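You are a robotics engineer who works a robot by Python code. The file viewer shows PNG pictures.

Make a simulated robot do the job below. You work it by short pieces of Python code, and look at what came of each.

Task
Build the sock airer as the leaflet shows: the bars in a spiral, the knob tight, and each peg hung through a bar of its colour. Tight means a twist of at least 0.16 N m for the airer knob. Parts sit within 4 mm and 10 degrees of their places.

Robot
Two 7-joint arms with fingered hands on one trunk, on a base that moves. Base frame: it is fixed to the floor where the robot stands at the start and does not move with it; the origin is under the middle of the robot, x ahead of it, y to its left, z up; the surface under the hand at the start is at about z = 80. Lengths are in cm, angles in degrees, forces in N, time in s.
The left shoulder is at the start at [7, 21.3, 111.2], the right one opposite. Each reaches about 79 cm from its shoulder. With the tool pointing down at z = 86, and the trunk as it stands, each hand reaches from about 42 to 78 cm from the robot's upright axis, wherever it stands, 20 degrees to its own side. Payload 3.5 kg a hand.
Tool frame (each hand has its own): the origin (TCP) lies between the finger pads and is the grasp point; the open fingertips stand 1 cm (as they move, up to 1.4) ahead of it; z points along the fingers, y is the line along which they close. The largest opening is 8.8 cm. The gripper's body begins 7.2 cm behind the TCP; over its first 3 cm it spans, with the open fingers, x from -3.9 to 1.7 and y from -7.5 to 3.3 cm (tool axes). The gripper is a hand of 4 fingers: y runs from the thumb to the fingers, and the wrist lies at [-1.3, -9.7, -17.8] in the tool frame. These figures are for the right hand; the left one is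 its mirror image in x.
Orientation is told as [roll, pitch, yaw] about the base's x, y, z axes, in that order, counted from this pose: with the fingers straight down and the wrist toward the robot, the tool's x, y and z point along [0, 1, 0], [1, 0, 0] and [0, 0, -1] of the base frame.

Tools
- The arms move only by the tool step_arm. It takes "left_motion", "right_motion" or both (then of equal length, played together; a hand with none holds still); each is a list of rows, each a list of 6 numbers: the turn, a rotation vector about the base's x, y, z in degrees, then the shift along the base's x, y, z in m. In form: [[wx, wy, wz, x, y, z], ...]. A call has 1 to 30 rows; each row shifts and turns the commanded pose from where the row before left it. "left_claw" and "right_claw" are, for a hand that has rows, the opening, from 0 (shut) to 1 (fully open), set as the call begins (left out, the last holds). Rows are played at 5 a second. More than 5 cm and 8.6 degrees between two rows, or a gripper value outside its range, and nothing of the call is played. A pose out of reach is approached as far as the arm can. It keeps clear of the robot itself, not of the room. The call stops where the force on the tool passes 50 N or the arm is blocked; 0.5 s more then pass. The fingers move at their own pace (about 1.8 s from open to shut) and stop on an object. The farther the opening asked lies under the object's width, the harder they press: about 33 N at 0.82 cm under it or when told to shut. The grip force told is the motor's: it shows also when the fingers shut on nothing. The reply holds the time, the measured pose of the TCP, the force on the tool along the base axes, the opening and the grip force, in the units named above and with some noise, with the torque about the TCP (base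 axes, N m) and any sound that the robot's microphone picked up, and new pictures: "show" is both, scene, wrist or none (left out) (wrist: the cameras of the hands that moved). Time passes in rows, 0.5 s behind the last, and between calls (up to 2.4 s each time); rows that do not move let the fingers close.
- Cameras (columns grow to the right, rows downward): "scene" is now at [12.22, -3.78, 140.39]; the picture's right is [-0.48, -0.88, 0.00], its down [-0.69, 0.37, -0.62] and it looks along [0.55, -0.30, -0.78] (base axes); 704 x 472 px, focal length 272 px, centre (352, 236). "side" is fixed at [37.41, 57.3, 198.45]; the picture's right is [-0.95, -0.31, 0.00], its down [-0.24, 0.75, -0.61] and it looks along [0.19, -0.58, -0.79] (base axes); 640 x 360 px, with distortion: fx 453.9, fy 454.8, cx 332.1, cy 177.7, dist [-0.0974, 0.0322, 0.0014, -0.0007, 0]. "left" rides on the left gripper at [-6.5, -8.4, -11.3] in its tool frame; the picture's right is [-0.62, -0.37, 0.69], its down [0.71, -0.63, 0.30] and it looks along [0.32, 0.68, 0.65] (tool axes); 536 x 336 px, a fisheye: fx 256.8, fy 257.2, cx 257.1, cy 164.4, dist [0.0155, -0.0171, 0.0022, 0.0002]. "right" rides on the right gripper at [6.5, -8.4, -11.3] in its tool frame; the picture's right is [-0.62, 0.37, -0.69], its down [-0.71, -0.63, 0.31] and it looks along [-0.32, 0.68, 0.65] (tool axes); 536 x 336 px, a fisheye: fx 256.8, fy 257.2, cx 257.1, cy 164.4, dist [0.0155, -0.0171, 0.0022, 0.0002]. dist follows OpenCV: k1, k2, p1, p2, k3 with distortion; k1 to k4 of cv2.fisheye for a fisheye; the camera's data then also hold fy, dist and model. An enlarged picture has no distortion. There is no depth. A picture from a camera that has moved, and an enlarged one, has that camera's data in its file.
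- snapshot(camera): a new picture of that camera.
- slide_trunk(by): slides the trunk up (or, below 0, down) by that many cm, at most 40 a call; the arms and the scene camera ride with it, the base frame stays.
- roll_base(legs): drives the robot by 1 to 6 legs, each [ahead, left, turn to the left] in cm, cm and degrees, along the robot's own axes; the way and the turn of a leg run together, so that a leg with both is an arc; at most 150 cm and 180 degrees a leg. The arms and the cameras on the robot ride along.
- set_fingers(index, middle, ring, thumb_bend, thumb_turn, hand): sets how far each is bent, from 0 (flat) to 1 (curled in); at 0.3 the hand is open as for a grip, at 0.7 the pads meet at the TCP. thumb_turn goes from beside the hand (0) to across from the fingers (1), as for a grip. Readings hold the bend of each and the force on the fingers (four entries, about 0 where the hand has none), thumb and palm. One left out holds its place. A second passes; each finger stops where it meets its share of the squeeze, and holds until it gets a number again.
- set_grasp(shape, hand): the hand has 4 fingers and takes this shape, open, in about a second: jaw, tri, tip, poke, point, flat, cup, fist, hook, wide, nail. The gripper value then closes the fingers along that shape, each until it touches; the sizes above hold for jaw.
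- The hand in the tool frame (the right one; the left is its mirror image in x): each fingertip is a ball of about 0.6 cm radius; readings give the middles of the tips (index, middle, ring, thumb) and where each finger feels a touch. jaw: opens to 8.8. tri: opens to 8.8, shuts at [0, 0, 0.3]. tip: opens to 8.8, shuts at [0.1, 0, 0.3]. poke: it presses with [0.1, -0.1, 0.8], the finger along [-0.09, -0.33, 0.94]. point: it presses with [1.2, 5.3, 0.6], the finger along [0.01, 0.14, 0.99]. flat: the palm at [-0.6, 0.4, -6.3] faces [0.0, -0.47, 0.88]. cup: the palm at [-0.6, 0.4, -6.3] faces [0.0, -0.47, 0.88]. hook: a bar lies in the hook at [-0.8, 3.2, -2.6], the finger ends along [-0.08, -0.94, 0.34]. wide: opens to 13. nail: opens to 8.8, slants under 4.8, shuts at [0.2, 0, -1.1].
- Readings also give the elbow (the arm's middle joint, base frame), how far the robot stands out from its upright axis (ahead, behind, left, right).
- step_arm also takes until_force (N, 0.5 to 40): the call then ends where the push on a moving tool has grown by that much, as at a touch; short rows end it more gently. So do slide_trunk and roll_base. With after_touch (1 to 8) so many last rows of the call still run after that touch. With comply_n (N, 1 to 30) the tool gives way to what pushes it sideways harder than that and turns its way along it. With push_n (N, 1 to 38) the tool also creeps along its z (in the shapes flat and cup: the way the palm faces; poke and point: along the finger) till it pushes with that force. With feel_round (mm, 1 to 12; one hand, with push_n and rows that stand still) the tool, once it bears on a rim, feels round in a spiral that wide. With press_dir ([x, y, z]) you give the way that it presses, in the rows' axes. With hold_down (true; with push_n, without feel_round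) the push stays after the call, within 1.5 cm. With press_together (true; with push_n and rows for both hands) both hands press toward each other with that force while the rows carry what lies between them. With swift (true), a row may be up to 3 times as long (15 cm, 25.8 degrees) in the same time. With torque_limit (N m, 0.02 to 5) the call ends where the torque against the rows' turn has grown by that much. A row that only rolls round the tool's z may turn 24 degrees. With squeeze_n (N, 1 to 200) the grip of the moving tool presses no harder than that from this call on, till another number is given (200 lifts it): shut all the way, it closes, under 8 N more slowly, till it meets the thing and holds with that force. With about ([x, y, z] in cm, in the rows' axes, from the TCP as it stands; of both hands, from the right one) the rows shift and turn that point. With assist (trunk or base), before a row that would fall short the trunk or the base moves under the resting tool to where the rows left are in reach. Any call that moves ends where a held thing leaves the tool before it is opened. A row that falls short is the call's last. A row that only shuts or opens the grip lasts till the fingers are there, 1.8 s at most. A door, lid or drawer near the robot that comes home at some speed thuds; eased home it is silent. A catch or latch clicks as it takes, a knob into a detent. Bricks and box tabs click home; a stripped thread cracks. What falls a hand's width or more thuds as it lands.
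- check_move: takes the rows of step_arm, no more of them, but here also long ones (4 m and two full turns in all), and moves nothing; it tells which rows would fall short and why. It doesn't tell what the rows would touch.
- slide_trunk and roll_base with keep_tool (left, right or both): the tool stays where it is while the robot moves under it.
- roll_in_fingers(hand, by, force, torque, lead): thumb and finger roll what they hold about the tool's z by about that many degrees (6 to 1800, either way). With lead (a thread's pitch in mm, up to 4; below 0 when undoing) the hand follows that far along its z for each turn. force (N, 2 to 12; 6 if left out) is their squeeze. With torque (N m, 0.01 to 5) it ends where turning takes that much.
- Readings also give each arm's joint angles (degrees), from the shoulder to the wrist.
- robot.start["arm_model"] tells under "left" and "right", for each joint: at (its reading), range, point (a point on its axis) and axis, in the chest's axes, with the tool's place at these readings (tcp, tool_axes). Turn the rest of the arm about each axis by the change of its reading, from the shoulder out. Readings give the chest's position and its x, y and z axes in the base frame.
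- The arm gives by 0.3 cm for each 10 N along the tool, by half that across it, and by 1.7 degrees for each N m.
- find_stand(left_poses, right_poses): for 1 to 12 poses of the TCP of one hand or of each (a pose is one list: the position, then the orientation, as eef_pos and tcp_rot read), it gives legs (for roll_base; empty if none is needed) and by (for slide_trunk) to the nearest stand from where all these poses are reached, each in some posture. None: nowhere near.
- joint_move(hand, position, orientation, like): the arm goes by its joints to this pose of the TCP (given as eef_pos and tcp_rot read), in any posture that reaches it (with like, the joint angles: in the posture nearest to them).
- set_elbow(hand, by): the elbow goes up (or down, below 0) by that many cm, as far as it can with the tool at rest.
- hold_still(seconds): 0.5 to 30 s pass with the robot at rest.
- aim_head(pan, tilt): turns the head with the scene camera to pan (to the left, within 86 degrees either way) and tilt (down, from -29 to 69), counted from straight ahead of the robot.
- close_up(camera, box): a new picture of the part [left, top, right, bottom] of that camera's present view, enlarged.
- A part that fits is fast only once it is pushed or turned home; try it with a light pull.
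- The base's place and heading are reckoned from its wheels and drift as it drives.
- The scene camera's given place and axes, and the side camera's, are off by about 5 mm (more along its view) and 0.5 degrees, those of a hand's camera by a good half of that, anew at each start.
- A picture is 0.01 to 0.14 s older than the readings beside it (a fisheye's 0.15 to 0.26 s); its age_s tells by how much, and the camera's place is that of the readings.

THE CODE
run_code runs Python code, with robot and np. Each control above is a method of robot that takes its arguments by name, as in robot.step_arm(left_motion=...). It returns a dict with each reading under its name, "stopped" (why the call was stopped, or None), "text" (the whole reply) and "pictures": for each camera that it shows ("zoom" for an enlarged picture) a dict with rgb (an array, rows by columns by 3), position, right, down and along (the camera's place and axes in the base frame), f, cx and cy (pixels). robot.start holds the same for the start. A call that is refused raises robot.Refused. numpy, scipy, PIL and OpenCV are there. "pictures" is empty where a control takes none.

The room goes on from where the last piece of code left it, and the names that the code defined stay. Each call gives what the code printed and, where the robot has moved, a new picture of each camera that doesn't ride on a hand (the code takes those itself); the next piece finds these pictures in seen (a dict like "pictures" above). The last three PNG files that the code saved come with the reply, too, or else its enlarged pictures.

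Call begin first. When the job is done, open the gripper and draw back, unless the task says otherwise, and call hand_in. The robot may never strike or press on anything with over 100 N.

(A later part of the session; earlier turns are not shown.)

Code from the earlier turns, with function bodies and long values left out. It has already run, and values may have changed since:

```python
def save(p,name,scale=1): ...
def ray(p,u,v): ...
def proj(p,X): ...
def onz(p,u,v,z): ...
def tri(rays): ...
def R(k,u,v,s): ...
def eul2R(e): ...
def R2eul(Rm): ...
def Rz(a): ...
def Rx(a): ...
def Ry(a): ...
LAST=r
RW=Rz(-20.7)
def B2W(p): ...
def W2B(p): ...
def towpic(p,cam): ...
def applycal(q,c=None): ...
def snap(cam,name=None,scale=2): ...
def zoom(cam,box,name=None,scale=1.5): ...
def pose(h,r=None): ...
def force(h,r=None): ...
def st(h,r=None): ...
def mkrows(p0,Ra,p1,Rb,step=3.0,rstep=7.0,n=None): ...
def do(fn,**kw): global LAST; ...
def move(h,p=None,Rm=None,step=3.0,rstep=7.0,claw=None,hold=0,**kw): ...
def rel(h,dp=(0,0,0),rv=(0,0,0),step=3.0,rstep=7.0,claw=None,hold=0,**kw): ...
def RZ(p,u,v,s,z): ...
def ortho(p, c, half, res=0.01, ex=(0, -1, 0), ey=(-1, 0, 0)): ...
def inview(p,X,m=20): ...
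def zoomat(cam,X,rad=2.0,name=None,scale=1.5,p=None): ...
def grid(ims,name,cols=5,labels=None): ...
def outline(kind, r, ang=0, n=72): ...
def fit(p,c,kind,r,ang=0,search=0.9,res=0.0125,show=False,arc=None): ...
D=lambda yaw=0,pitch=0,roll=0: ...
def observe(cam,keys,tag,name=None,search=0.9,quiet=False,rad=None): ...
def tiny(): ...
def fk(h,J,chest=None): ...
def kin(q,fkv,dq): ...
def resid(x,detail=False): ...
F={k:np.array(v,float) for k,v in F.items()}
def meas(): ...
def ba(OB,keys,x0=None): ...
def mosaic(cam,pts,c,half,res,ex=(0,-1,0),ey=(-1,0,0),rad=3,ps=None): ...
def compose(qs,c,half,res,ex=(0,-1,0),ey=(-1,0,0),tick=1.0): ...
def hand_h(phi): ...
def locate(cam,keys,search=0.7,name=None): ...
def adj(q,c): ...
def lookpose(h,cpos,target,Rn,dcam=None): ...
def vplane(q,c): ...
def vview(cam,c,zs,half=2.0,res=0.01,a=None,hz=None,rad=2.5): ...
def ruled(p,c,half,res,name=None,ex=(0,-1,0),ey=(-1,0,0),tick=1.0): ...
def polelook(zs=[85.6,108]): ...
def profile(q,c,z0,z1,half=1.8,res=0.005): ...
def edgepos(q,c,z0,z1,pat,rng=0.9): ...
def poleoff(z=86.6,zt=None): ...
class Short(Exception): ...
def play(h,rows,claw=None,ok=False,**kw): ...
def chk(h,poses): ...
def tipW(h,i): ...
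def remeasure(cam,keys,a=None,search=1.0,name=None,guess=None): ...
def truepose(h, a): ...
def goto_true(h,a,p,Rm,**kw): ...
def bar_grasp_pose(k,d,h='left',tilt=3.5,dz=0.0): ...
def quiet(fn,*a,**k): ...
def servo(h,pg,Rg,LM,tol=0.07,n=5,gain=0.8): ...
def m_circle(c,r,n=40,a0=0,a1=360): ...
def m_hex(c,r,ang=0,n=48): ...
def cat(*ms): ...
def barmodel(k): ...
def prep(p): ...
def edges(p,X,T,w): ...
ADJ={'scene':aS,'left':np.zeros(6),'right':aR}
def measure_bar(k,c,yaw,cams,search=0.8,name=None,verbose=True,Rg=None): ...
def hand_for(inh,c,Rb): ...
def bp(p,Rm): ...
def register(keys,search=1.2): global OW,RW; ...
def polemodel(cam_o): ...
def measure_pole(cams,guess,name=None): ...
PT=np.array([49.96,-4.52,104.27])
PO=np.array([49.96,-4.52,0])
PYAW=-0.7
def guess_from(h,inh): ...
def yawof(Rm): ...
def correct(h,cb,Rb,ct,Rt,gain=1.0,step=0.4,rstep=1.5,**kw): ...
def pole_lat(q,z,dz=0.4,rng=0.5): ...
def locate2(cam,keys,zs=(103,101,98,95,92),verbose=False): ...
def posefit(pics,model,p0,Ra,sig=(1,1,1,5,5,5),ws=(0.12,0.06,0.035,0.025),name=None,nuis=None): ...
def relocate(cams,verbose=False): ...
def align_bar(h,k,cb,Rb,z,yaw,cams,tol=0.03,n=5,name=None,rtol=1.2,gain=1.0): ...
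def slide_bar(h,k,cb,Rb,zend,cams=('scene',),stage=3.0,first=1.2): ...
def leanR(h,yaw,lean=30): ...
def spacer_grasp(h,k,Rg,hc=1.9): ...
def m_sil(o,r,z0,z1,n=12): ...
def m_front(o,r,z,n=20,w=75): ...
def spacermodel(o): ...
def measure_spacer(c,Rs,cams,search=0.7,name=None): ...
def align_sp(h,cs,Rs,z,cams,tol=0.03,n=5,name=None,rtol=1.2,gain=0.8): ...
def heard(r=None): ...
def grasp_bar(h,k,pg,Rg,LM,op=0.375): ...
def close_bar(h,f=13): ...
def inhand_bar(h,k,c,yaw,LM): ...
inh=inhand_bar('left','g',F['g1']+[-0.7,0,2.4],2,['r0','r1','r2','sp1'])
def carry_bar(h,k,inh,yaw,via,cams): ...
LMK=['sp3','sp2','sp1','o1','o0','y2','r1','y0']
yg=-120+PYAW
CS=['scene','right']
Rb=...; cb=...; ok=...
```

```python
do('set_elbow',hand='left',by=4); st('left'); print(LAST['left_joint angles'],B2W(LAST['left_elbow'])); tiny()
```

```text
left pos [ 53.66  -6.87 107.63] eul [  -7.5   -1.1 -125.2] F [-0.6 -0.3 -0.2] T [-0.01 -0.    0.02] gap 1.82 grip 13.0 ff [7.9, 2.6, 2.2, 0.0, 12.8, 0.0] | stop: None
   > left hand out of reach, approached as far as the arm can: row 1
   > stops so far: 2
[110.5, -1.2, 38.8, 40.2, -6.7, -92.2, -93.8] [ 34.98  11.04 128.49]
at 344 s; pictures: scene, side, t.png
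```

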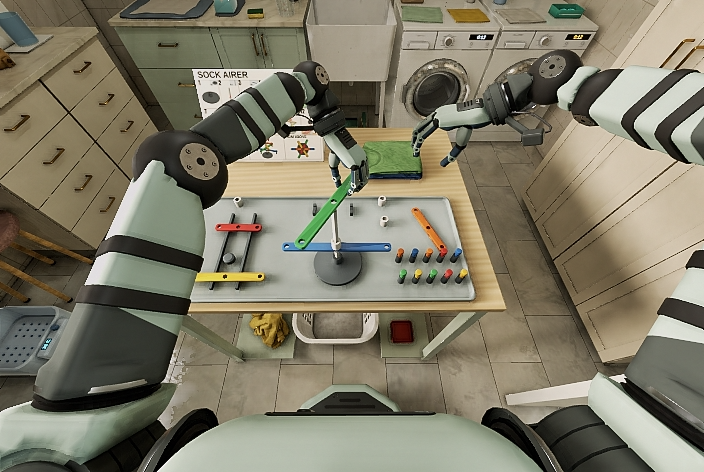

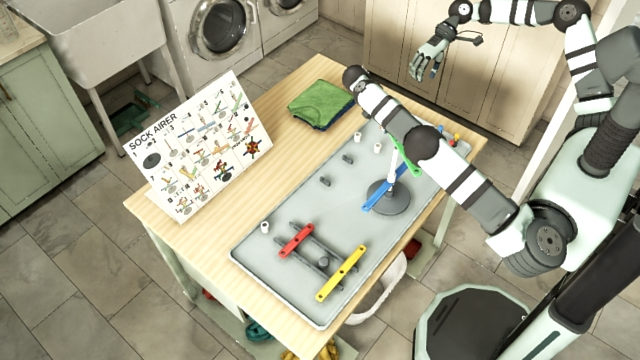

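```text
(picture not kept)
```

```python
do('slide_trunk',by=6.5,keep_tool='both'); st('left'); st('right'); print(LAST['left_joint angles'],B2W(LAST['left_elbow']),LAST['chest position'],LAST['trunk travel left (down, up)']); tiny()
```

```text
left pos [ 53.72  -6.85 107.57] eul [  -7.5   -1.1 -125.2] F [-0.7  0.4 -1.1] T [ 0.04 -0.03 -0.02] gap 1.88 grip 13.2 ff [7.8, 2.9, 2.3, 0.0, 13.0, 0.0] | stop: None
   > stops so far: 2
right pos [ 53.94 -23.55 115.55] eul [  6.4 -14.4  75.2] F [-0.3  0.2  0.5] T [ 0.   -0.06  0.03] gap 4.3 grip 0.0 ff [0.0, 0.0, 0.0, 0.0, 0.0, 0.0] | stop: None
   > stops so far: 2
[105.2, -1.8, 35.4, 41.4, -7.4, -86.3, -97.3] [ 35.83  11.06 131.76] [-1.56, -14.22, 126.65] [-83.0, 1.0]
at 346 s; pictures: scene, side, t.png
```

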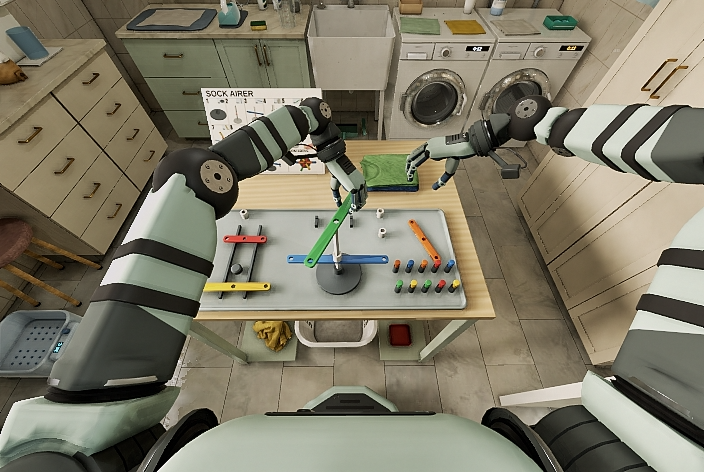

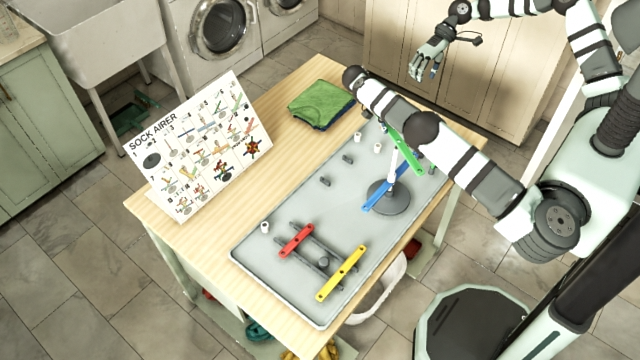

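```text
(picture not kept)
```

```python
relocate(CS,True)
cb,Rb=measure_bar('g',[49.9,-4.55,107.3],-121.3,CS,search=0.8)
cb,Rb,ok=align_bar('left','g',cb,Rb,106.7,yg,CS,tol=0.12,n=3,rtol=2); print(ok)
if ok: cb,Rb,ok=align_bar('left','g',cb,Rb,105.3,yg,CS,tol=0.03,n=5,name='a.png',gain=0.8); print(ok)
st('left'); print(LAST['left_joint angles'])
```

```text
scene ['sp3', 'sp2', 'sp1', 'o1', 'o0', 'y2', 'r1'] [(103, np.float64(0.0), 1.1), (101, np.float64(-0.017), 4.0), (98, np.float64(-0.025), 8.1), (95, np.float64(-0.025), 8.5)] [ 0.04 -0.04 -0.01 -0.02 -0.02 -0.01] cost 2.4
right ['sp3', 'sp2', 'y2'] [(103, np.float64(0.013), 4.1), (101, np.float64(0.018), 7.5), (98, np.float64(0.013), 4.5), (95, np.float64(0.013), 4.0)] [-0.03 -0.05 -0.    0.   -0.   -0.04] cost 0.6
bar g [ 49.69  -4.9  107.36] eul [   2.1    1.5 -117.1] [(0, 's'), (-1, 's'), (0, 'r'), (1, 'r')] s48/88 s71/84 r48/48 r38/40 sd [ 0.    0.   -0.1  -0.   -0.01  0.01]
bar g [ 50.24  -4.21 106.59] eul [   0.    -1.  -124.2] [(0, 's'), (-1, 's'), (0, 'r'), (1, 'r'), (-1, 'r')] s74/128 s58/71 r48/48 r40/40 r40/40 sd [ 0.02 -0.08  0.03 -0.01 -0.06 -0.  ]
bar g [ 49.65  -4.55 106.79] eul [   0.1    0.1 -119.7] [(0, 's'), (-1, 's'), (0, 'r'), (1, 'r'), (-1, 'r')] s56/108 s57/80 r48/48 r37/40 r40/40 sd [-0.   -0.05 -0.03 -0.    0.01  0.  ]
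bar g [ 50.03  -4.46 106.69] eul [   0.2    0.1 -119.7] [(0, 's'), (-1, 's'), (0, 'r'), (1, 'r'), (-1, 'r')] s70/115 s60/72 r48/48 r38/40 r40/40 sd [ 0.01 -0.04 -0.   -0.   -0.02  0.  ]
aligned [-0.08 -0.06] [ 0.04  0.17 -0.97]
True
bar g [ 49.96  -4.61 105.42] eul [   0.     0.3 -120.7] [(0, 's'), (-1, 's'), (0, 'r'), (1, 'r'), (-1, 'r')] s63/115 s56/76 r46/48 r40/40 r40/40 sd [ 0.01 -0.02 -0.06 -0.   -0.05  0.01]
bar g [ 49.96  -4.65 105.14] eul [   2.1    0.8 -118.7] [(0, 's'), (-1, 's'), (0, 'r'), (1, 'r')] s57/103 s70/86 r37/48 r38/40 sd [ 0.02 -0.02 -0.06 -0.   -0.06  0.01]
bar g [ 50.22  -4.54 105.26] eul [  -0.3   -0.3 -122.5] [(0, 's'), (-1, 's'), (0, 'r'), (1, 'r'), (-1, 'r')] s71/128 s55/72 r34/48 r40/40 r40/40 sd [ 0.01 -0.01 -0.07 -0.   -0.05  0.01]
bar g [ 49.9   -4.55 105.42] eul [  -0.3    0.2 -119.9] [(0, 's'), (-1, 's'), (0, 'r'), (1, 'r'), (-1, 'r')] s62/110 s75/88 r48/48 r5/40 r6/40 sd [ 0.04 -0.01 -0.08 -0.01 -0.17  0.01]
bar g [ 49.92  -4.51 105.16] eul [   0.5    0.6 -120.1] [(0, 's'), (-1, 's'), (0, 'r'), (1, 'r'), (-1, 'r')] s62/110 s72/88 r36/48 r39/40 r38/40 sd [ 0.01 -0.05 -0.03 -0.   -0.03  0.  ]
aligned [ 0.03 -0.01] [-0.27  0.73 -0.59]
True
left pos [ 53.84  -6.76 105.31] eul [ -10.9   -2.6 -126.4] F [-0.9 -0.4 -0.1] T [-0.   -0.02  0.02] gap 1.8 grip 13.3 ff [7.6, 2.9, 1.8, 0.0, 12.4, 0.1] | stop: None
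   > left joints allow a turn about the tool's z of: [0.0, -160.0]
   > stops so far: 2
[96.5, -5.8, 35.3, 27.2, -6.7, -95.0, -98.2]
at 357 s; pictures: scene, side, a.png
```

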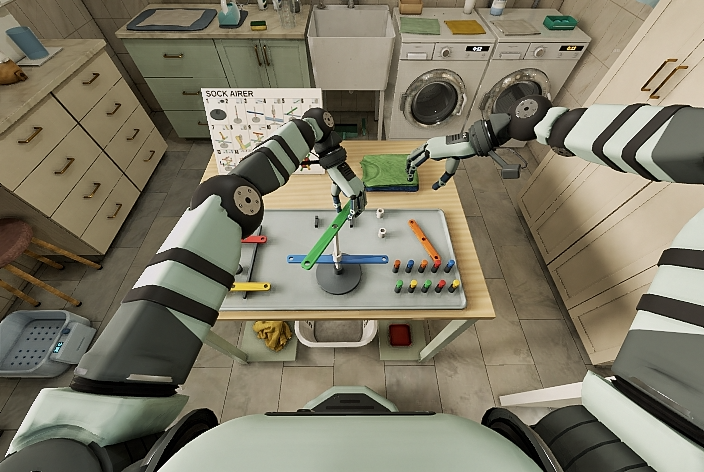

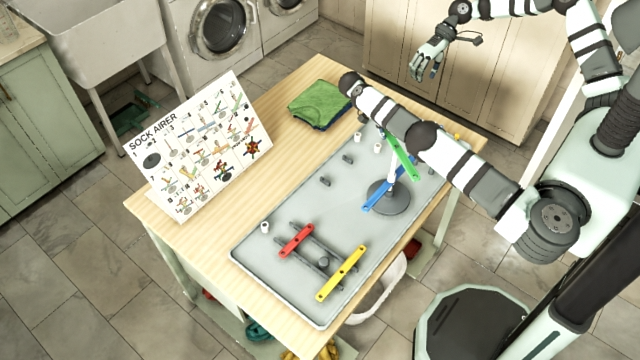

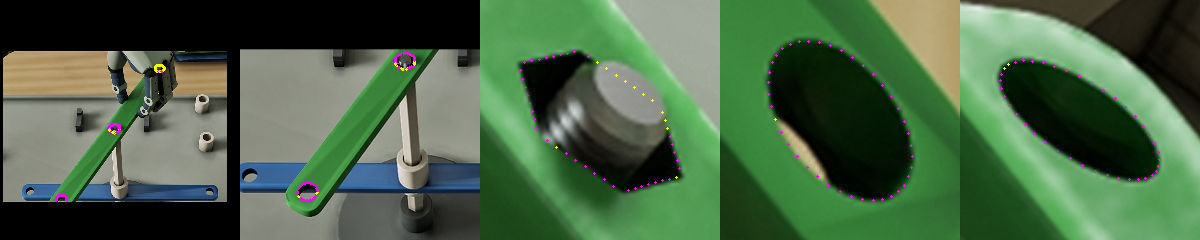

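```python
do('slide_trunk',by=-0.55,until_force=2.5); st('left'); do('hold_still',seconds=0.5)
relocate(CS); cb,Rb=measure_bar('g',cb-[0,0,0.5],yawof(Rb),CS,search=0.6,name='a.png')
```

```text
left pos [ 54.03  -6.66 104.67] eul [ -10.8   -2.6 -126.3] F [-0.5 -0.7 -1.3] T [-0.02 -0.02  0.02] gap 1.8 grip 12.9 ff [7.8, 2.9, 1.7, 0.1, 12.3, 0.0] | stop: None
   > stops so far: 2
bar g [ 49.93  -4.48 104.46] eul [   0.7    0.5 -120.4] [(0, 's'), (-1, 's'), (0, 'r'), (1, 'r'), (-1, 'r')] s55/112 s63/86 r36/48 r39/40 r38/40 sd [-0.01 -0.07  0.07  0.    0.04 -0.01]
at 359 s; pictures: scene, side, a.png
```

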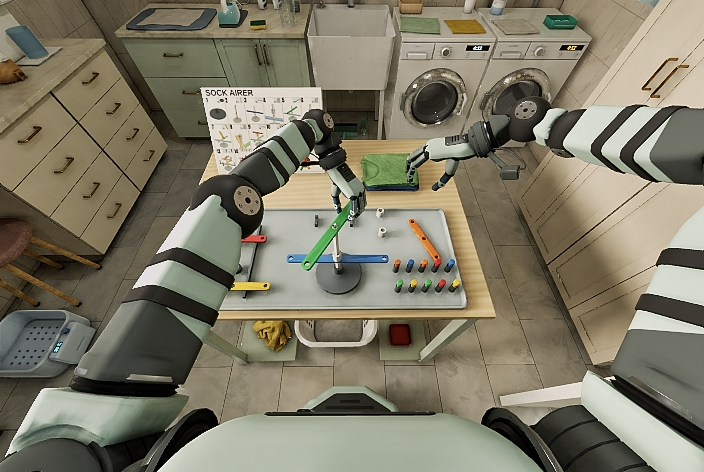

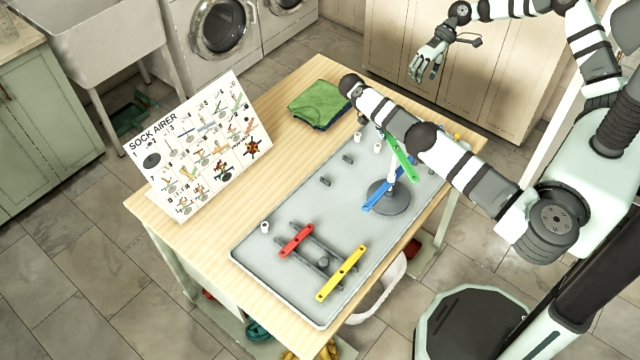

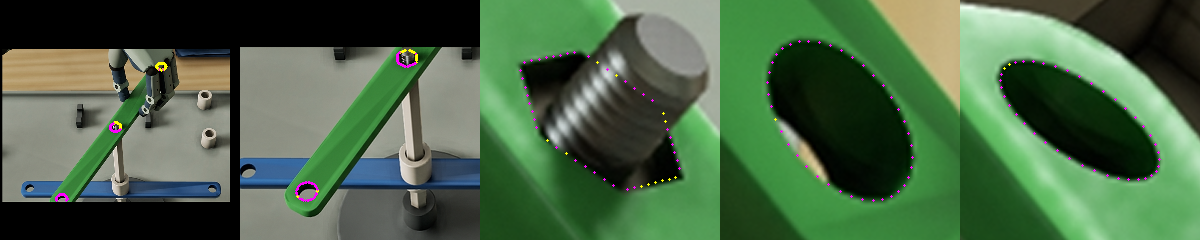

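```python
for d in (3,3.5,3.5):
    r=do('slide_trunk',by=-d,until_force=2.5); st('left')
    for c in CS: ADJ[c]=quiet(locate,c,LMK[:6])
    g=cb-[0,0,d]; cb,Rb=measure_bar('g',g,yawof(Rb),CS,search=0.6,Rg=Rb)
    if r['stopped'] or abs(cb[2]-g[2])>0.4 or Rb[2,2]<np.cos(np.radians(5)): print('check'); break
zoomat('scene',[50,-4.5,96],rad=10,name='a.png',scale=1.2);
```

```text
left pos [ 53.97  -6.71 101.8 ] eul [ -10.9   -2.7 -126.3] F [ 0.5  0.1 -0.9] T [-0.01 -0.03  0.02] gap 1.89 grip 13.2 ff [8.1, 4.0, 1.7, 0.0, 12.7, 0.0] | stop: None
   > stops so far: 2
bar g [ 49.95  -4.48 101.75] eul [  -0.7   -0.3 -120.6] [(-1, 's'), (1, 'r')] s58/72 r40/40 sd [ 0.01 -0.13 -0.01 -0.01 -0.03  0.  ]
left pos [ 53.81  -6.73 100.22] eul [ -10.8   -2.5 -126.3] F [ 0.6 -1.7 -0.2] T [-0.01 -0.03  0.04] gap 1.83 grip 13.1 ff [8.6, 3.7, 1.1, 0.0, 11.9, 0.1] | stop: the force on the tool changed by as much as was asked; the commanded pose is now the measured one
   > stops so far: 2
   > stopped: the force on the tool changed by as much as was asked; the commanded pose is now the measured one
Traceback (most recent call last):
  File "code87", line 5, in <module>
    g=cb-[0,0,d]; cb,Rb=measure_bar('g',g,yawof(Rb),CS,search=0.6,Rg=Rb)
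                        ~~~~~~~~~~~^^^^^^^^^^^^^^^^^^^^^^^^^^^^^^^^^^^^^
  File "code56", line 64, in measure_bar
    c2,R2,inl,sd=posefit(pics,barmodel(k),c+x[:3],Rot.from_rotvec(np.radians(x[3:])).as_matrix()@Rg,name=name)
                 ~~~~~~~^^^^^^^^^^^^^^^^^^^^^^^^^^^^^^^^^^^^^^^^^^^^^^^^^^^^^^^^^^^^^^^^^^^^^^^^^^^^^^^^^^^^^^
  File "code64", line 50, in posefit
    o=least_squares(rs,x); x=o.x
  File "code64", line 48, in rs
    e=np.concatenate([(((proj(p,XT(x,p)[0])-Q)*n).sum(1)/sc)[ok]/0.01 for p,(Q,n,sc,ok,ins) in zip(pics,E)])
ValueError: need at least one array to concatenate
at 363 s; pictures: scene, side, 2233_zoom.png, 2234_zoom.png, 2235_zoom.png
```

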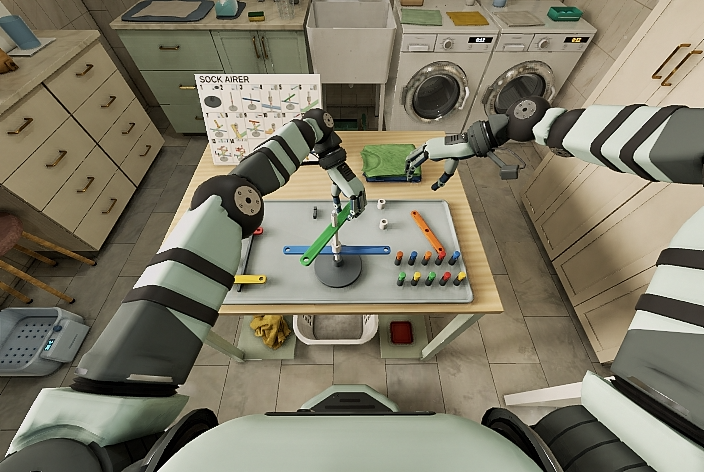

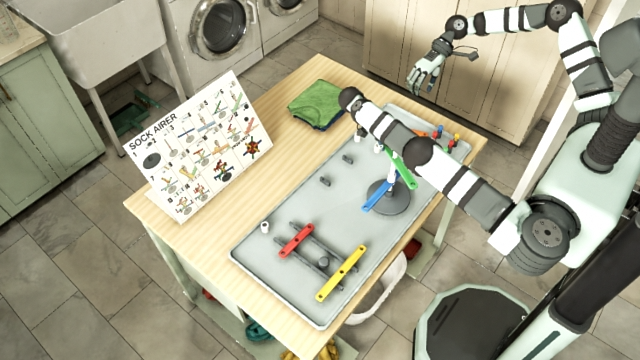

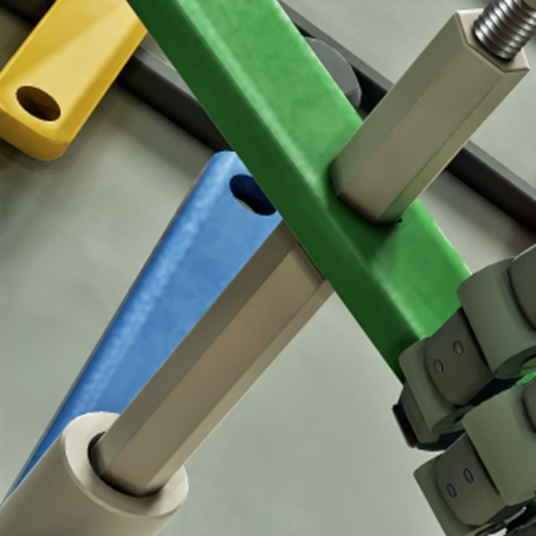

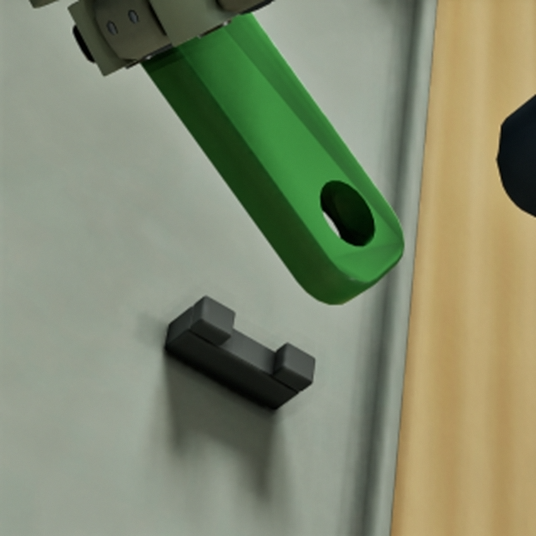

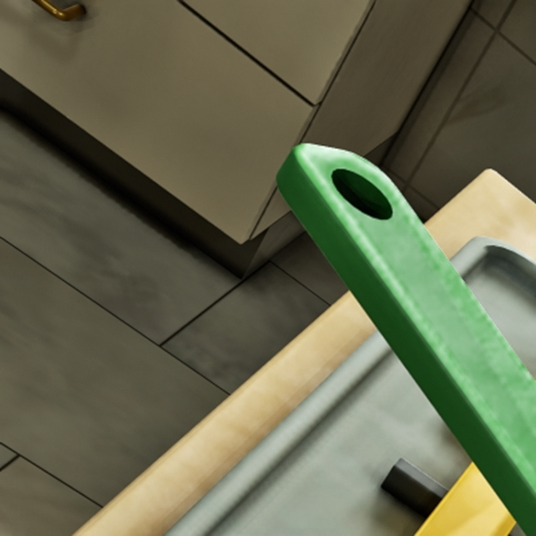

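```python
def meanF(h,t=1.0):
    do('hold_still',seconds=t); return np.array(LAST[h+'_mean force'])@RW
print(meanF('left'))
for c in CS: ADJ[c]=quiet(locate,c,LMK[:6])
cb,Rb=measure_bar('g',np.r_[PT[:2],100.1],-120.5,CS,search=0.8)
print(measure_pole(CS,PT.copy())[0]); tiny()
```

```text
[-0.02 -1.07  0.7 ]
bar g [ 49.79  -4.49 101.11] eul [  -4.3    0.1 -120.3] [(-1, 's')] s47/62 sd [-0. -0.  0.]
pole [ 49.98  -4.49 104.24] [ 0.14 -0.08  2.86] s55/88 r62/88 [-0.    0.04 -0.01  0.    0.    0.  ]
[ 49.98  -4.49 104.24]
at 364 s; pictures: scene, side, t.png
```

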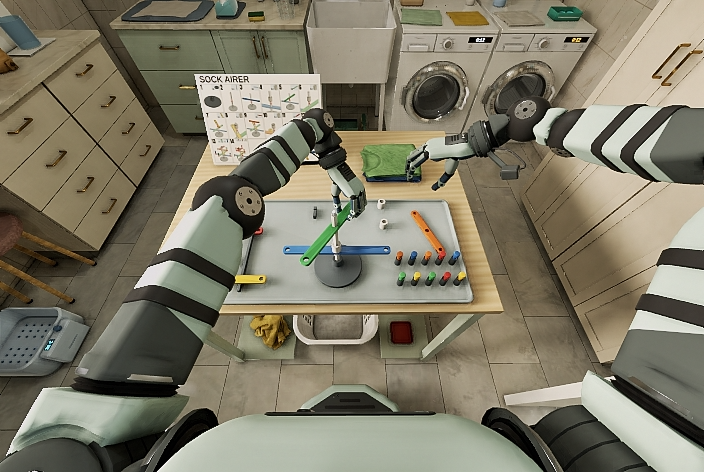

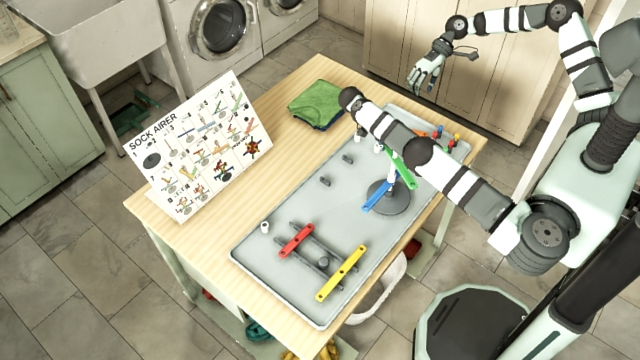

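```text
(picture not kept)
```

```python
cb,Rb=measure_bar('g',np.r_[PT[:2],100.6],-120.5,CS,search=0.8,Rg=Rz(-120.5)@Rx(-5),name='a.png')
rel('left',(0,-0.05,0.4),step=0.1,hold=3); st('left'); print(meanF('left'))
for c in CS: ADJ[c]=quiet(locate,c,LMK[:6])
cb,Rb=measure_bar('g',np.r_[PT[:2],100.6],-120.5,CS,search=0.9,Rg=Rz(-120.5)@Rx(-2),name='b.png')
```

```text
bar g [ 49.75  -4.48 100.88] eul [  -5.7    0.6 -120.3] [(-1, 's')] s62/88 sd [-0. -0.  0.]
left pos [ 53.88  -6.65 100.67] eul [ -10.8   -2.5 -126.4] F [ 0.5 -0.1 -0.8] T [-0.02 -0.03  0.  ] gap 1.79 grip 13.3 ff [7.0, 4.1, 1.2, 0.1, 12.2, 0.1] | stop: None
   > left joints allow a turn about the tool's z of: [0.0, -160.0]
   > stops so far: 2
[ 0.66 -0.06 -0.57]
bar g [ 49.96  -4.48 100.71] eul [  -2.    -0.1 -121.2] [(-1, 's'), (1, 'r'), (-1, 'r')] s61/84 r40/40 r40/40 sd [ 0.01 -0.05 -0.01 -0.   -0.03  0.  ]
at 367 s; pictures: scene, side, a.png, b.png
```

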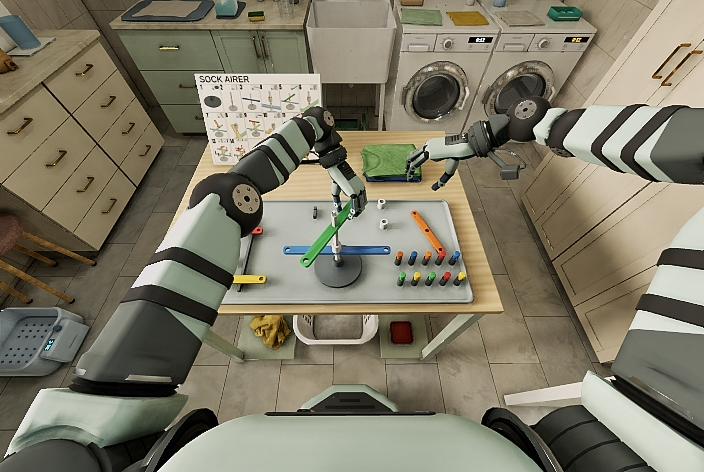

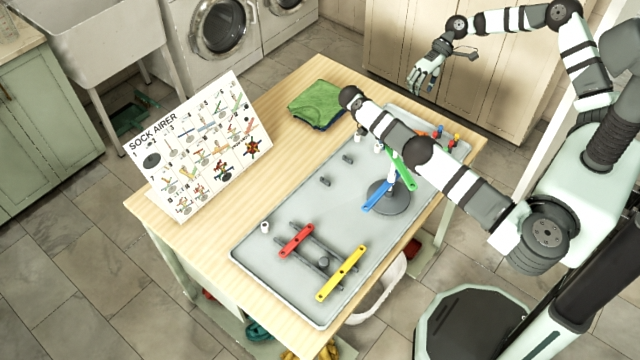

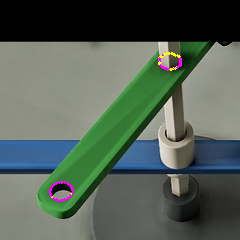

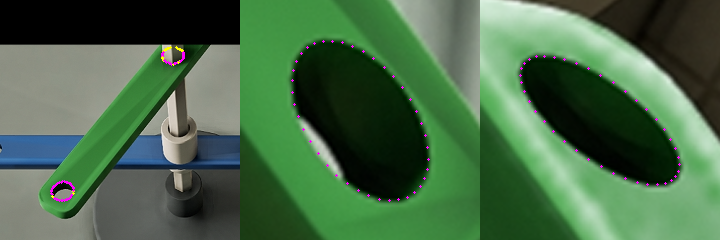

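```python
cb=np.r_[PT[:2],100.7]; Rb=Rz(-120.7)@Rx(-2)
_,Rb=correct('left',cb,Rb,cb,Rz(-120.7)@Rx(2),step=0.1,rstep=0.8,hold=2); st('left'); print(meanF('left',0.5))
def trunk_down(h,k,cb,Rb,zend,stage=2.5):
    while cb[2]>zend+0.15:
        z0=pose(h)[0][2]; r=do('slide_trunk',by=-min(stage,cb[2]-zend),until_force=2.5); f=meanF(h,0.5); d=z0-pose(h)[0][2]
        for c in CS: ADJ[c]=quiet(locate,c,LMK[:6])
        g=np.r_[PT[:2],cb[2]-d]; cb,Rb=measure_bar(k,g,yawof(Rb),CS,search=0.7,Rg=Rb); print('   F',f,r['stopped'],heard(r))
        if r['stopped'] or abs(cb[2]-g[2])>0.4 or Rb[2,2]<np.cos(np.radians(5.5)): print('check'); break
    return cb,Rb
cb,Rb=trunk_down('left','g',cb,Rb,93.7); st('left'); tiny()
```

```text
left pos [ 53.74  -6.74 100.99] eul [  -6.9   -2.1 -126.4] F [ 0.9 -0.9  0.2] T [-0.03 -0.03 -0.02] gap 1.79 grip 13.7 ff [6.9, 4.1, 1.2, 0.0, 12.3, 0.1] | stop: None
   > left joints allow a turn about the tool's z of: [10.0, -160.0]
   > stops so far: 2
[ 0.81 -0.37 -0.7 ]
bar g [49.92 -4.47 98.28] eul [   1.     0.3 -121.3] [(0, 's'), (-1, 's'), (1, 'r'), (-1, 'r')] s49/118 s61/72 r38/40 r40/40 sd [-0.   -0.05  0.05 -0.    0.   -0.01]
   F [ 0.94 -0.85 -0.3 ] None []
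bar g [49.92 -4.48 95.84] eul [   0.5    0.  -120.8] [(0, 's'), (-1, 's'), (1, 'r'), (-1, 'r')] s46/116 s57/86 r36/40 r40/40 sd [ 0.01 -0.07  0.05 -0.01 -0.05 -0.01]
   F [ 1.58 -1.21  0.38] None []
bar g [49.93 -4.47 93.77] eul [  -0.1   -0.3 -121.3] [(-1, 's'), (1, 'r'), (-1, 'r')] s59/80 r40/40 r40/40 sd [ 0.01 -0.06  0.08 -0.   -0.04 -0.01]
   F [ 2.04 -1.43 -0.06] None []
left pos [53.69 -6.65 93.81] eul [  -7.    -2.1 -126.3] F [ 1.4 -1.3  0.2] T [0.03 0.   0.01] gap 1.85 grip 12.9 ff [8.0, 4.3, 1.1, 0.0, 12.9, 0.0] | stop: None
   > stops so far: 2
at 377 s; pictures: scene, side, t.png
```

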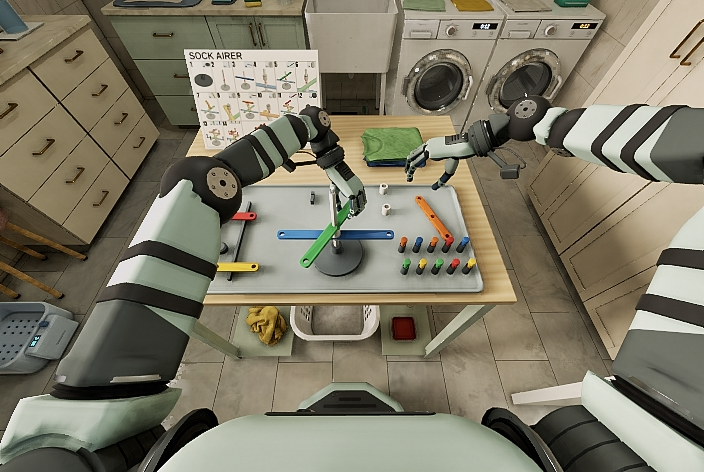

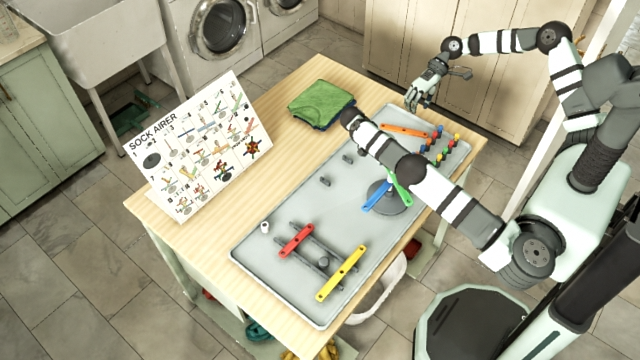

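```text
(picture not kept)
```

```python
rel('left',claw=0.42,hold=5); st('left')
do('slide_trunk',by=3,until_force=3); st('left'); do('slide_trunk',by=10); st('left'); print(LAST['trunk travel left (down, up)'])
way=[([53,-5,109],D(-105)),([54,8,110],D(-60)),([56,22,106],D(-10))]; print(chk('left',way))
for p,Rm in way: move('left',p,Rm,step=2,rstep=6)
st('left')
do('slide_trunk',by=-5,keep_tool='both'); do('hold_still',seconds=0.5); print(LAST['chest position'])
relocate(CS); cb,Rb=measure_bar('g',np.r_[PT[:2],93.5],-120.5,CS,search=0.6); measure_pole(CS,PT.copy())
zoomat('scene',[50,-4.5,95],rad=12,name='a.png',scale=1.2);
```

```text
left pos [53.83 -6.83 93.85] eul [  -7.    -2.1 -126.4] F [-0.5  1.2 -0.8] T [ 0.02  0.02 -0.01] gap 3.57 grip 0.1 ff [0.1, 0.0, 0.0, 0.0, 0.0, 0.0] | stop: None
   > left joints allow a turn about the tool's z of: [10.0, -160.0]
   > stops so far: 2
left pos [53.91 -6.81 96.88] eul [  -7.    -2.1 -126.4] F [ 0.2 -0.   0.5] T [ 0.01 -0.02 -0.01] gap 3.57 grip 0.0 ff [0.0, 0.1, 0.1, 0.0, 0.1, 0.1] | stop: None
   > stops so far: 2
left pos [ 53.92  -6.7  106.67] eul [  -7.    -2.1 -126.4] F [-0.4  0.9 -0.4] T [-0.06 -0.01  0.01] gap 3.57 grip 0.1 ff [0.0, 0.1, 0.0, 0.0, 0.0, 0.0] | stop: None
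   > stops so far: 2
[-83.9, 0.1]
every row is in reach
left pos [ 56.    22.24 105.97] eul [-0.2  0.3 -9.7] F [ 0.  -0.6  1.2] T [-0.03 -0.03  0.  ] gap 3.57 grip 0.0 ff [0.0, 0.0, 0.0, 0.1, 0.0, 0.0] | stop: None
   > left joints allow a turn about the tool's z of: [120.0, -120.0]
   > stops so far: 2
[-1.58, -13.95, 122.5]
bar g [49.93 -4.52 93.49] eul [   0.     1.9 -121. ] [(1, 's'), (-1, 's'), (1, 'r'), (-1, 'r')] s52/88 s46/88 r39/40 r39/40 sd [ 0.01 -0.03  0.01 -0.   -0.03 -0.  ]
pole [ 49.95  -4.55 104.3 ] [ 0.03 -0.09 -1.21] s47/88 r62/88 [ 0.   -0.07  0.05 -0.   -0.01 -0.01]
at 393 s; pictures: scene, side, a.png
```

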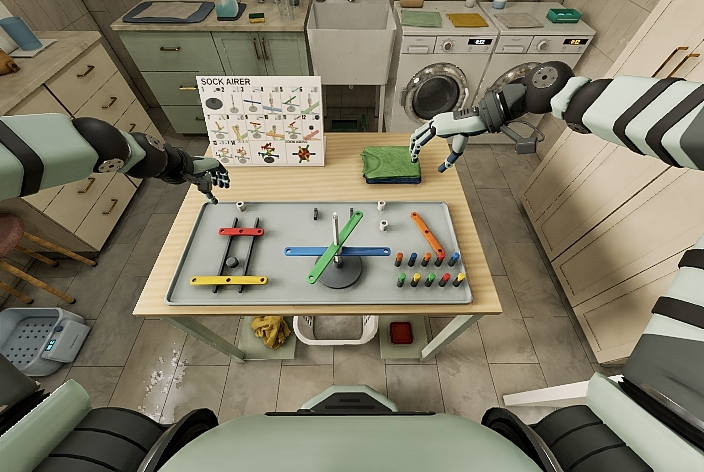

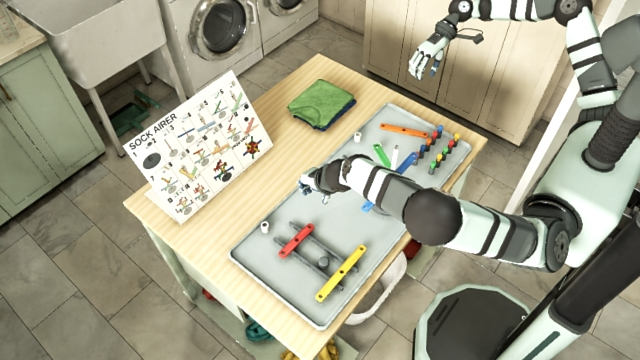

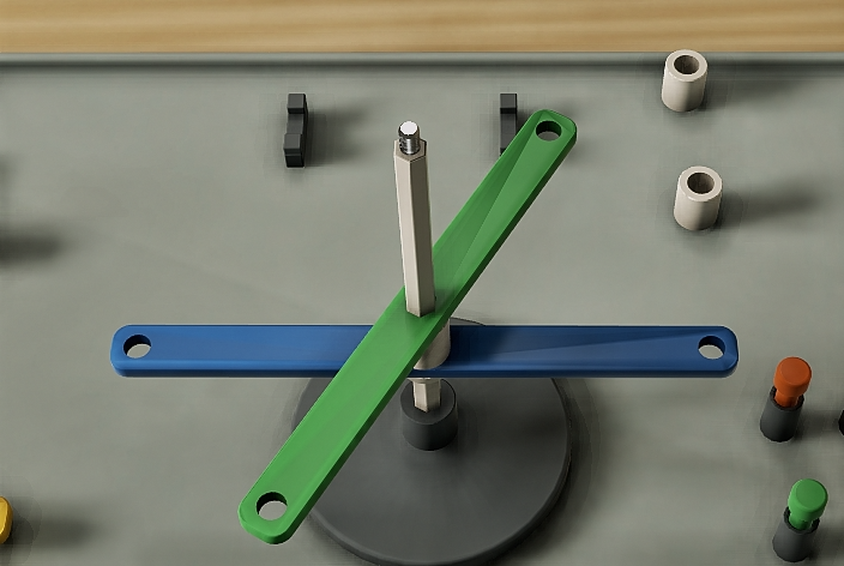

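```python
for yaw in (30,50,70,90):
    Rg=leanR('left',yaw); pg=spacer_grasp('left','sp1',Rg)
    print(yaw,chk('left',[([64,28,98],Rg),(pg+[0,0,4],Rg),(pg,Rg)])[:330])
q=adj(zoomat('scene',F['sp1'],rad=5),ADJ['scene']); ruled(q,[72.4,28.6,81.4],6,0.02,'a.png');
```

```text
30 left hand would fall short: row 3 (row 3: the arm is stretched; short by 3.7 cm and 0.0 degrees; the last pose is in reach with the trunk moved by -5.0 cm; with assist the robot looks for a place from which the rows are in reach)
50 every row is in reach
70 every row is in reach
90 left hand would fall short: row 2, 3 (row 2: the arm is stretched; short by 0.6 cm and 0.0 degrees; the last pose is in reach with the trunk moved by -5.0 cm; with assist the robot looks for a place from which the rows are in reach)
at 393 s; pictures: scene, side, a.png
```

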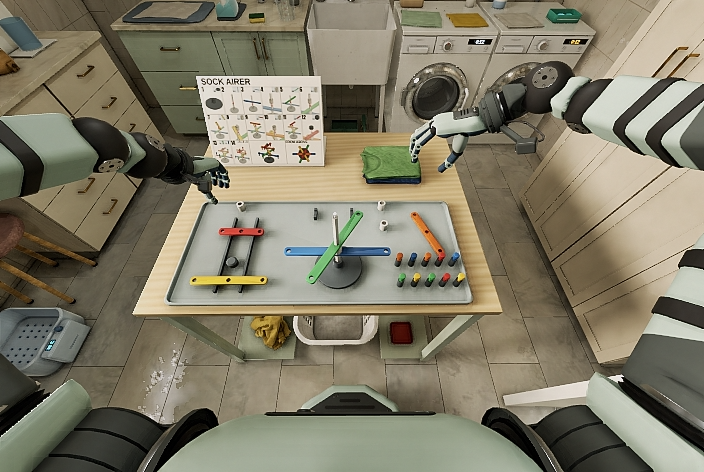

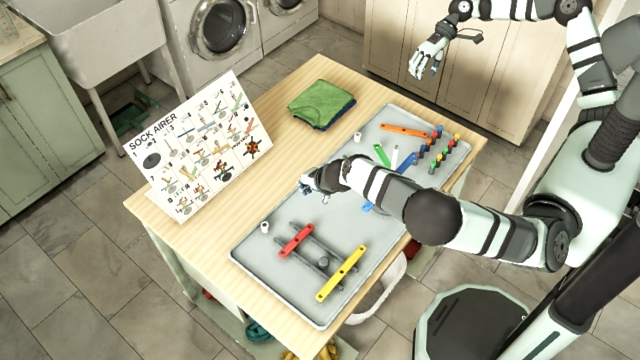

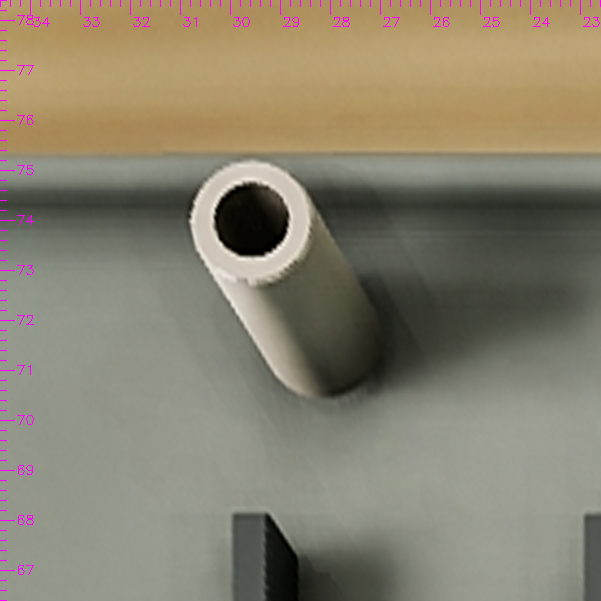

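```python
do('slide_trunk',by=-3,keep_tool='both')
def grasp_spacer(h,k,Rg,LM,via=None):
    pg=spacer_grasp(h,k,Rg)
    if via is not None: move(h,via,Rg,claw=0.42)
    move(h,pg+[0,0,7],Rg,claw=0.42); move(h,pg+[0,0,4],Rg,hold=3,step=1.5)
    a=locate(h,LM); goto_true(h,a,pg,Rg,step=0.5,until_force=3,hold=2); st(h)
    a=servo(h,pg,Rg,LM+[k],tol=0.12,n=3,gain=0.7)
    pT,RT=truepose(h,a); inh=(RT.T@(F[k]-pT),RT.T)
    rel(h,claw=0,hold=8,squeeze_n=6); st(h); t=LAST.get(h+'_touch'); print(t)
    if not(t and t[0] and t[3]): raise Short('bad grip')
    rel(h,claw=0,hold=2,squeeze_n=9); return inh
Rg=leanR('left',65)
inh=grasp_spacer('left','sp1',Rg,['r0','r1','r2'],via=[64,28,98])
zoomat('left',F['sp1'],rad=3.5,name='a.png',scale=1);
```

```text
locate left [('r0', [0.09, 0.27])] adj [ 0.07  0.17 -0.08 -0.15  0.02 -0.08] cost 4.2
left pos [72.39 28.94 83.36] eul [-29.9  -0.3  65. ] F [0.5 0.1 0. ] T [ 0.    0.   -0.03] gap 3.57 grip 0.1 ff [0.0, 0.1, 0.0, 0.1, 0.0, 0.0] | stop: None
   > left joints allow a turn about the tool's z of: [60.0, -10.0]
   > stops so far: 2
servo 2 err [ 0.01 -0.01 -0.08] rot [-0.12 -0.18 -0.07]
left pos [72.45 28.79 83.  ] eul [-29.8  -0.1  65. ] F [0.8 0.2 0.1] T [0.02 0.06 0.01] gap 1.46 grip 4.5 ff [2.2, 2.4, 0.0, 0.0, 4.5, 0.0] | stop: None
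   > left joints allow a turn about the tool's z of: [60.0, -10.0]
   > stops so far: 2
[[-0.44, 1.04, 0.3], [0.77, 1.08, 0.45], None, [0.09, -1.02, 0.19]]
at 406 s; pictures: scene, side, a.png
```

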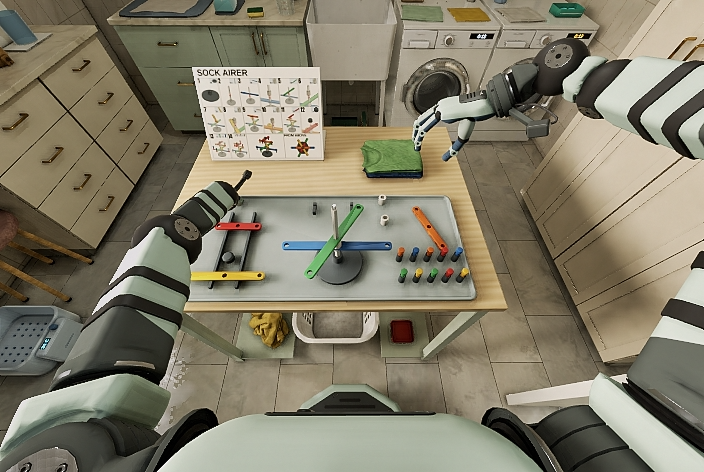

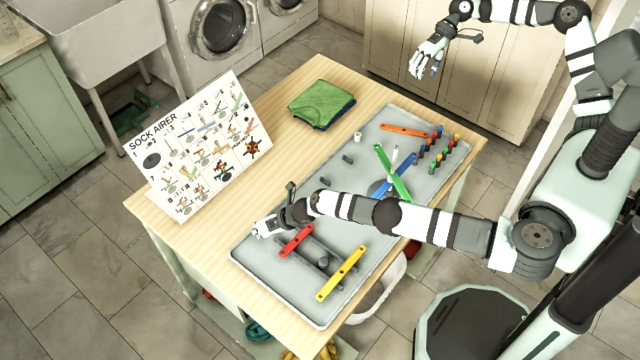

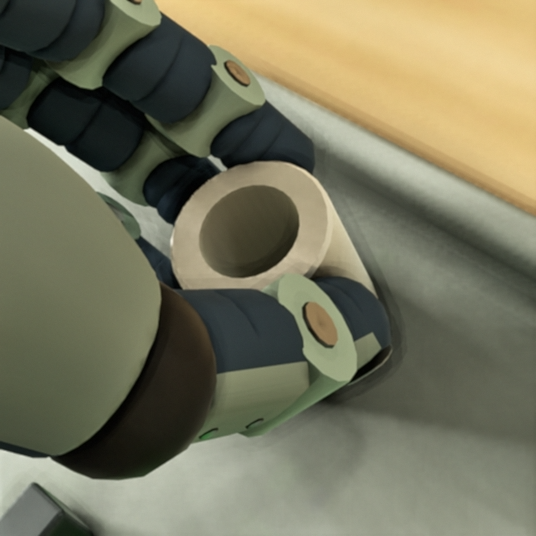

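```python
LMK=['sp3','sp2','o1','o0','y2','r1','y0','y1']; ZS=(103,101,98,96)
rel('left',(0,0,3),step=0.7); rel('left',(-8,-2,12),step=3)
move('left',*hand_for(inh,[56,16,111],Rz(-70)),step=2.5)
move('left',*hand_for(inh,PO+[0,0,111],Rz(-110)),step=2.5); rel('left',(0,0,-1.6),step=0.5,hold=3); st('left'); print(LAST.get('left_touch'))
relocate(CS); c,_=guess_from('left',inh)
cs,Rs=measure_spacer(c,np.eye(3),CS,name='b.png')
cs,Rs,ok=align_sp('left',cs,Rs,108.7,CS,tol=0.12,n=3,rtol=2); print(ok)
if ok: cs,Rs,ok=align_sp('left',cs,Rs,107.35,CS,tol=0.03,n=5,name='a.png'); print(ok)
```

```text
left pos [ 50.37  -4.49 109.01] eul [-29.8   0.1 -44.9] F [0.7 0.2 0.3] T [-0.02 -0.04 -0.01] gap 1.32 grip 9.2 ff [4.1, 4.1, 0.0, 0.0, 7.8, 0.1] | stop: None
   > left joints allow a turn about the tool's z of: [60.0, -110.0]
   > stops so far: 2
[[-0.45, 0.91, 0.28], [0.86, 1.07, 0.42], None, [0.15, -0.96, 0.19]]
spacer [ 50.58  -4.47 109.26] bottom off [ 0.42 -0.09] tilt [-2.7  4.1] 1 s58/92 r68/92
spacer [ 49.9   -4.56 108.7 ] bottom off [-0.07 -0.05] tilt [-0.3  0.3] 2 s54/92 r71/92
aligned [ 0.07  0.05 -0.  ] [ 0.27 -0.28  0.  ]
True
spacer [ 49.94  -4.47 107.29] bottom off [-0.03  0.03] tilt [-0.4  0.1] 2 s58/92 r69/92
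spacer [ 49.96  -4.48 107.36] bottom off [0.02 0.07] tilt [ 0.7 -0.4] 2 s60/92 r68/92
spacer [ 49.98  -4.53 107.4 ] bottom off [0.04 0.02] tilt [ 0.6 -0.4] 2 s59/92 r67/92
spacer [ 49.91  -4.57 107.31] bottom off [-0.04 -0.01] tilt [ 0.7 -0.4] 2 s58/92 r68/92
spacer [ 49.91  -4.57 107.32] bottom off [-0.03 -0.01] tilt [ 0.6 -0.4] 2 s59/92 r66/92
False
at 424 s; pictures: scene, side, b.png, a.png
```

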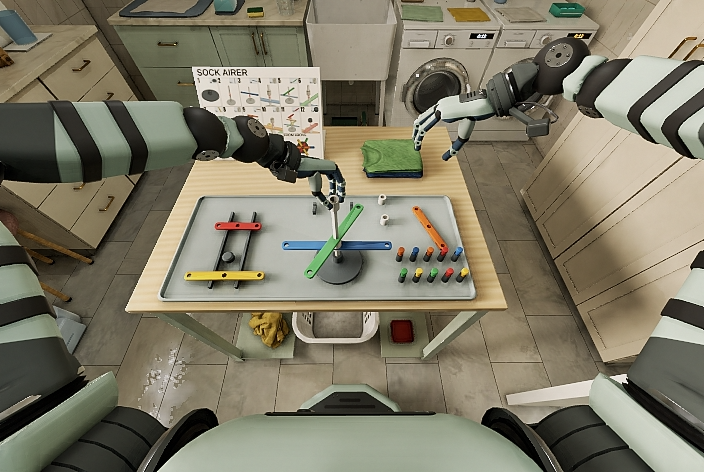

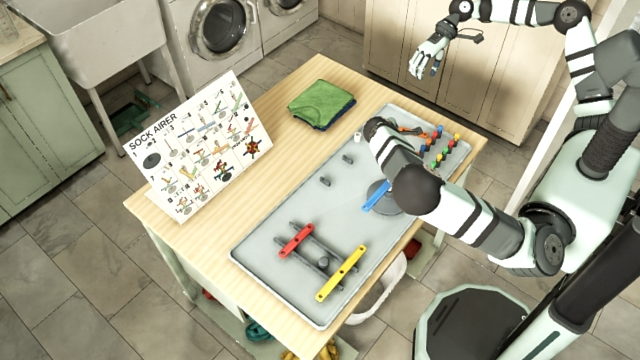

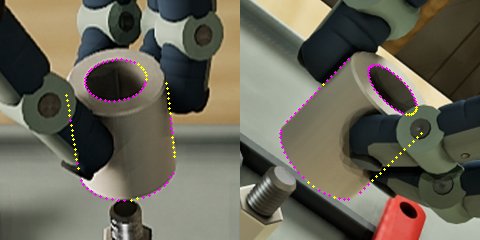

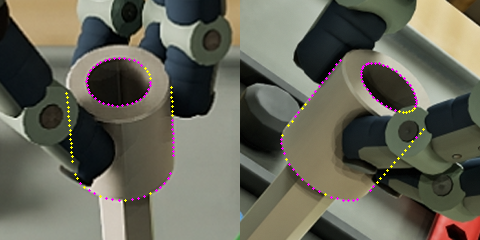

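```python
def lower_spacer(h,cs,Rs,zend,cams):
    r=rel(h,(0,0,-0.7),step=0.14,hold=3,until_force=2); st(h)
    relocate(cams); c2,Rs=measure_spacer(cs-[0,0,0.7],Rs,cams,search=0.5)
    if r['stopped'] or c2[2]>106.9: print('not on'); return False
    d=c2[2]-zend
    if d>1.2:
        r=rel(h,(0,0,-(d-0.8)),step=0.35,until_force=2.5); st(h); d=0.8
        if r['stopped']: return False
    r=rel(h,(0,0,-d),step=0.1,until_force=2); st(h); return True
def release_spacer(h):
    rel(h,claw=0.45,hold=5); st(h)
    p0,Rm=pose(h); away=Rm[:,0].copy()*(1 if h=='left' else -1); away[2]=0; away/=np.linalg.norm(away)
    rel(h,away*4+[0,0,2.5],step=0.7,until_force=3); rel(h,away*4+[0,8 if h=='left' else -8,6],step=2,hold=2)
if lower_spacer('left',cs,Rs,96.3,CS):
    release_spacer('left'); relocate(CS); measure_spacer(np.r_[PT[:2],96.3],np.eye(3),CS,search=0.3,name='a.png')
```

```text
left pos [ 49.75  -4.58 106.46] eul [-25.2  -0.9 -44.9] F [-0.3 -0.4 -0.5] T [ 0.    0.   -0.03] gap 1.41 grip 9.4 ff [3.8, 4.5, 0.0, 0.0, 8.0, 0.0] | stop: None
   > left joints allow a turn about the tool's z of: [80.0, -110.0]
   > stops so far: 2
spacer [ 49.99  -4.56 106.72] bottom off [0.02 0.  ] tilt [0.8 0.1] 2 s57/92 r69/92
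left pos [49.77 -4.81 96.82] eul [-25.2  -0.9 -44.9] F [ 0.5  0.5 -0.3] T [ 0.06 -0.01  0.01] gap 1.41 grip 9.0 ff [3.8, 4.6, 0.0, 0.1, 8.1, 0.1] | stop: None
   > left joints allow a turn about the tool's z of: [110.0, -120.0]
   > stops so far: 2
left pos [49.69 -4.68 96.09] eul [-25.2  -0.9 -44.9] F [-0.3  0.5 -0.2] T [ 0.02 -0.02 -0.01] gap 1.41 grip 9.0 ff [3.8, 4.6, 0.0, 0.0, 8.1, 0.1] | stop: None
   > left joints allow a turn about the tool's z of: [110.0, -120.0]
   > stops so far: 2
left pos [49.69 -4.69 96.1 ] eul [-25.2  -0.9 -44.9] F [-0.2  0.2  0.4] T [ 0.01 -0.02  0.03] gap 3.7 grip 0.1 ff [0.1, 0.1, 0.0, 0.1, 0.0, 0.0] | stop: None
   > left joints allow a turn about the tool's z of: [110.0, -120.0]
   > stops so far: 2
spacer [49.9  -4.58 96.26] bottom off [-0.04 -0.03] tilt [ 0.6 -0.4] 2 s61/92 r59/92
at 441 s; pictures: scene, side, a.png
```

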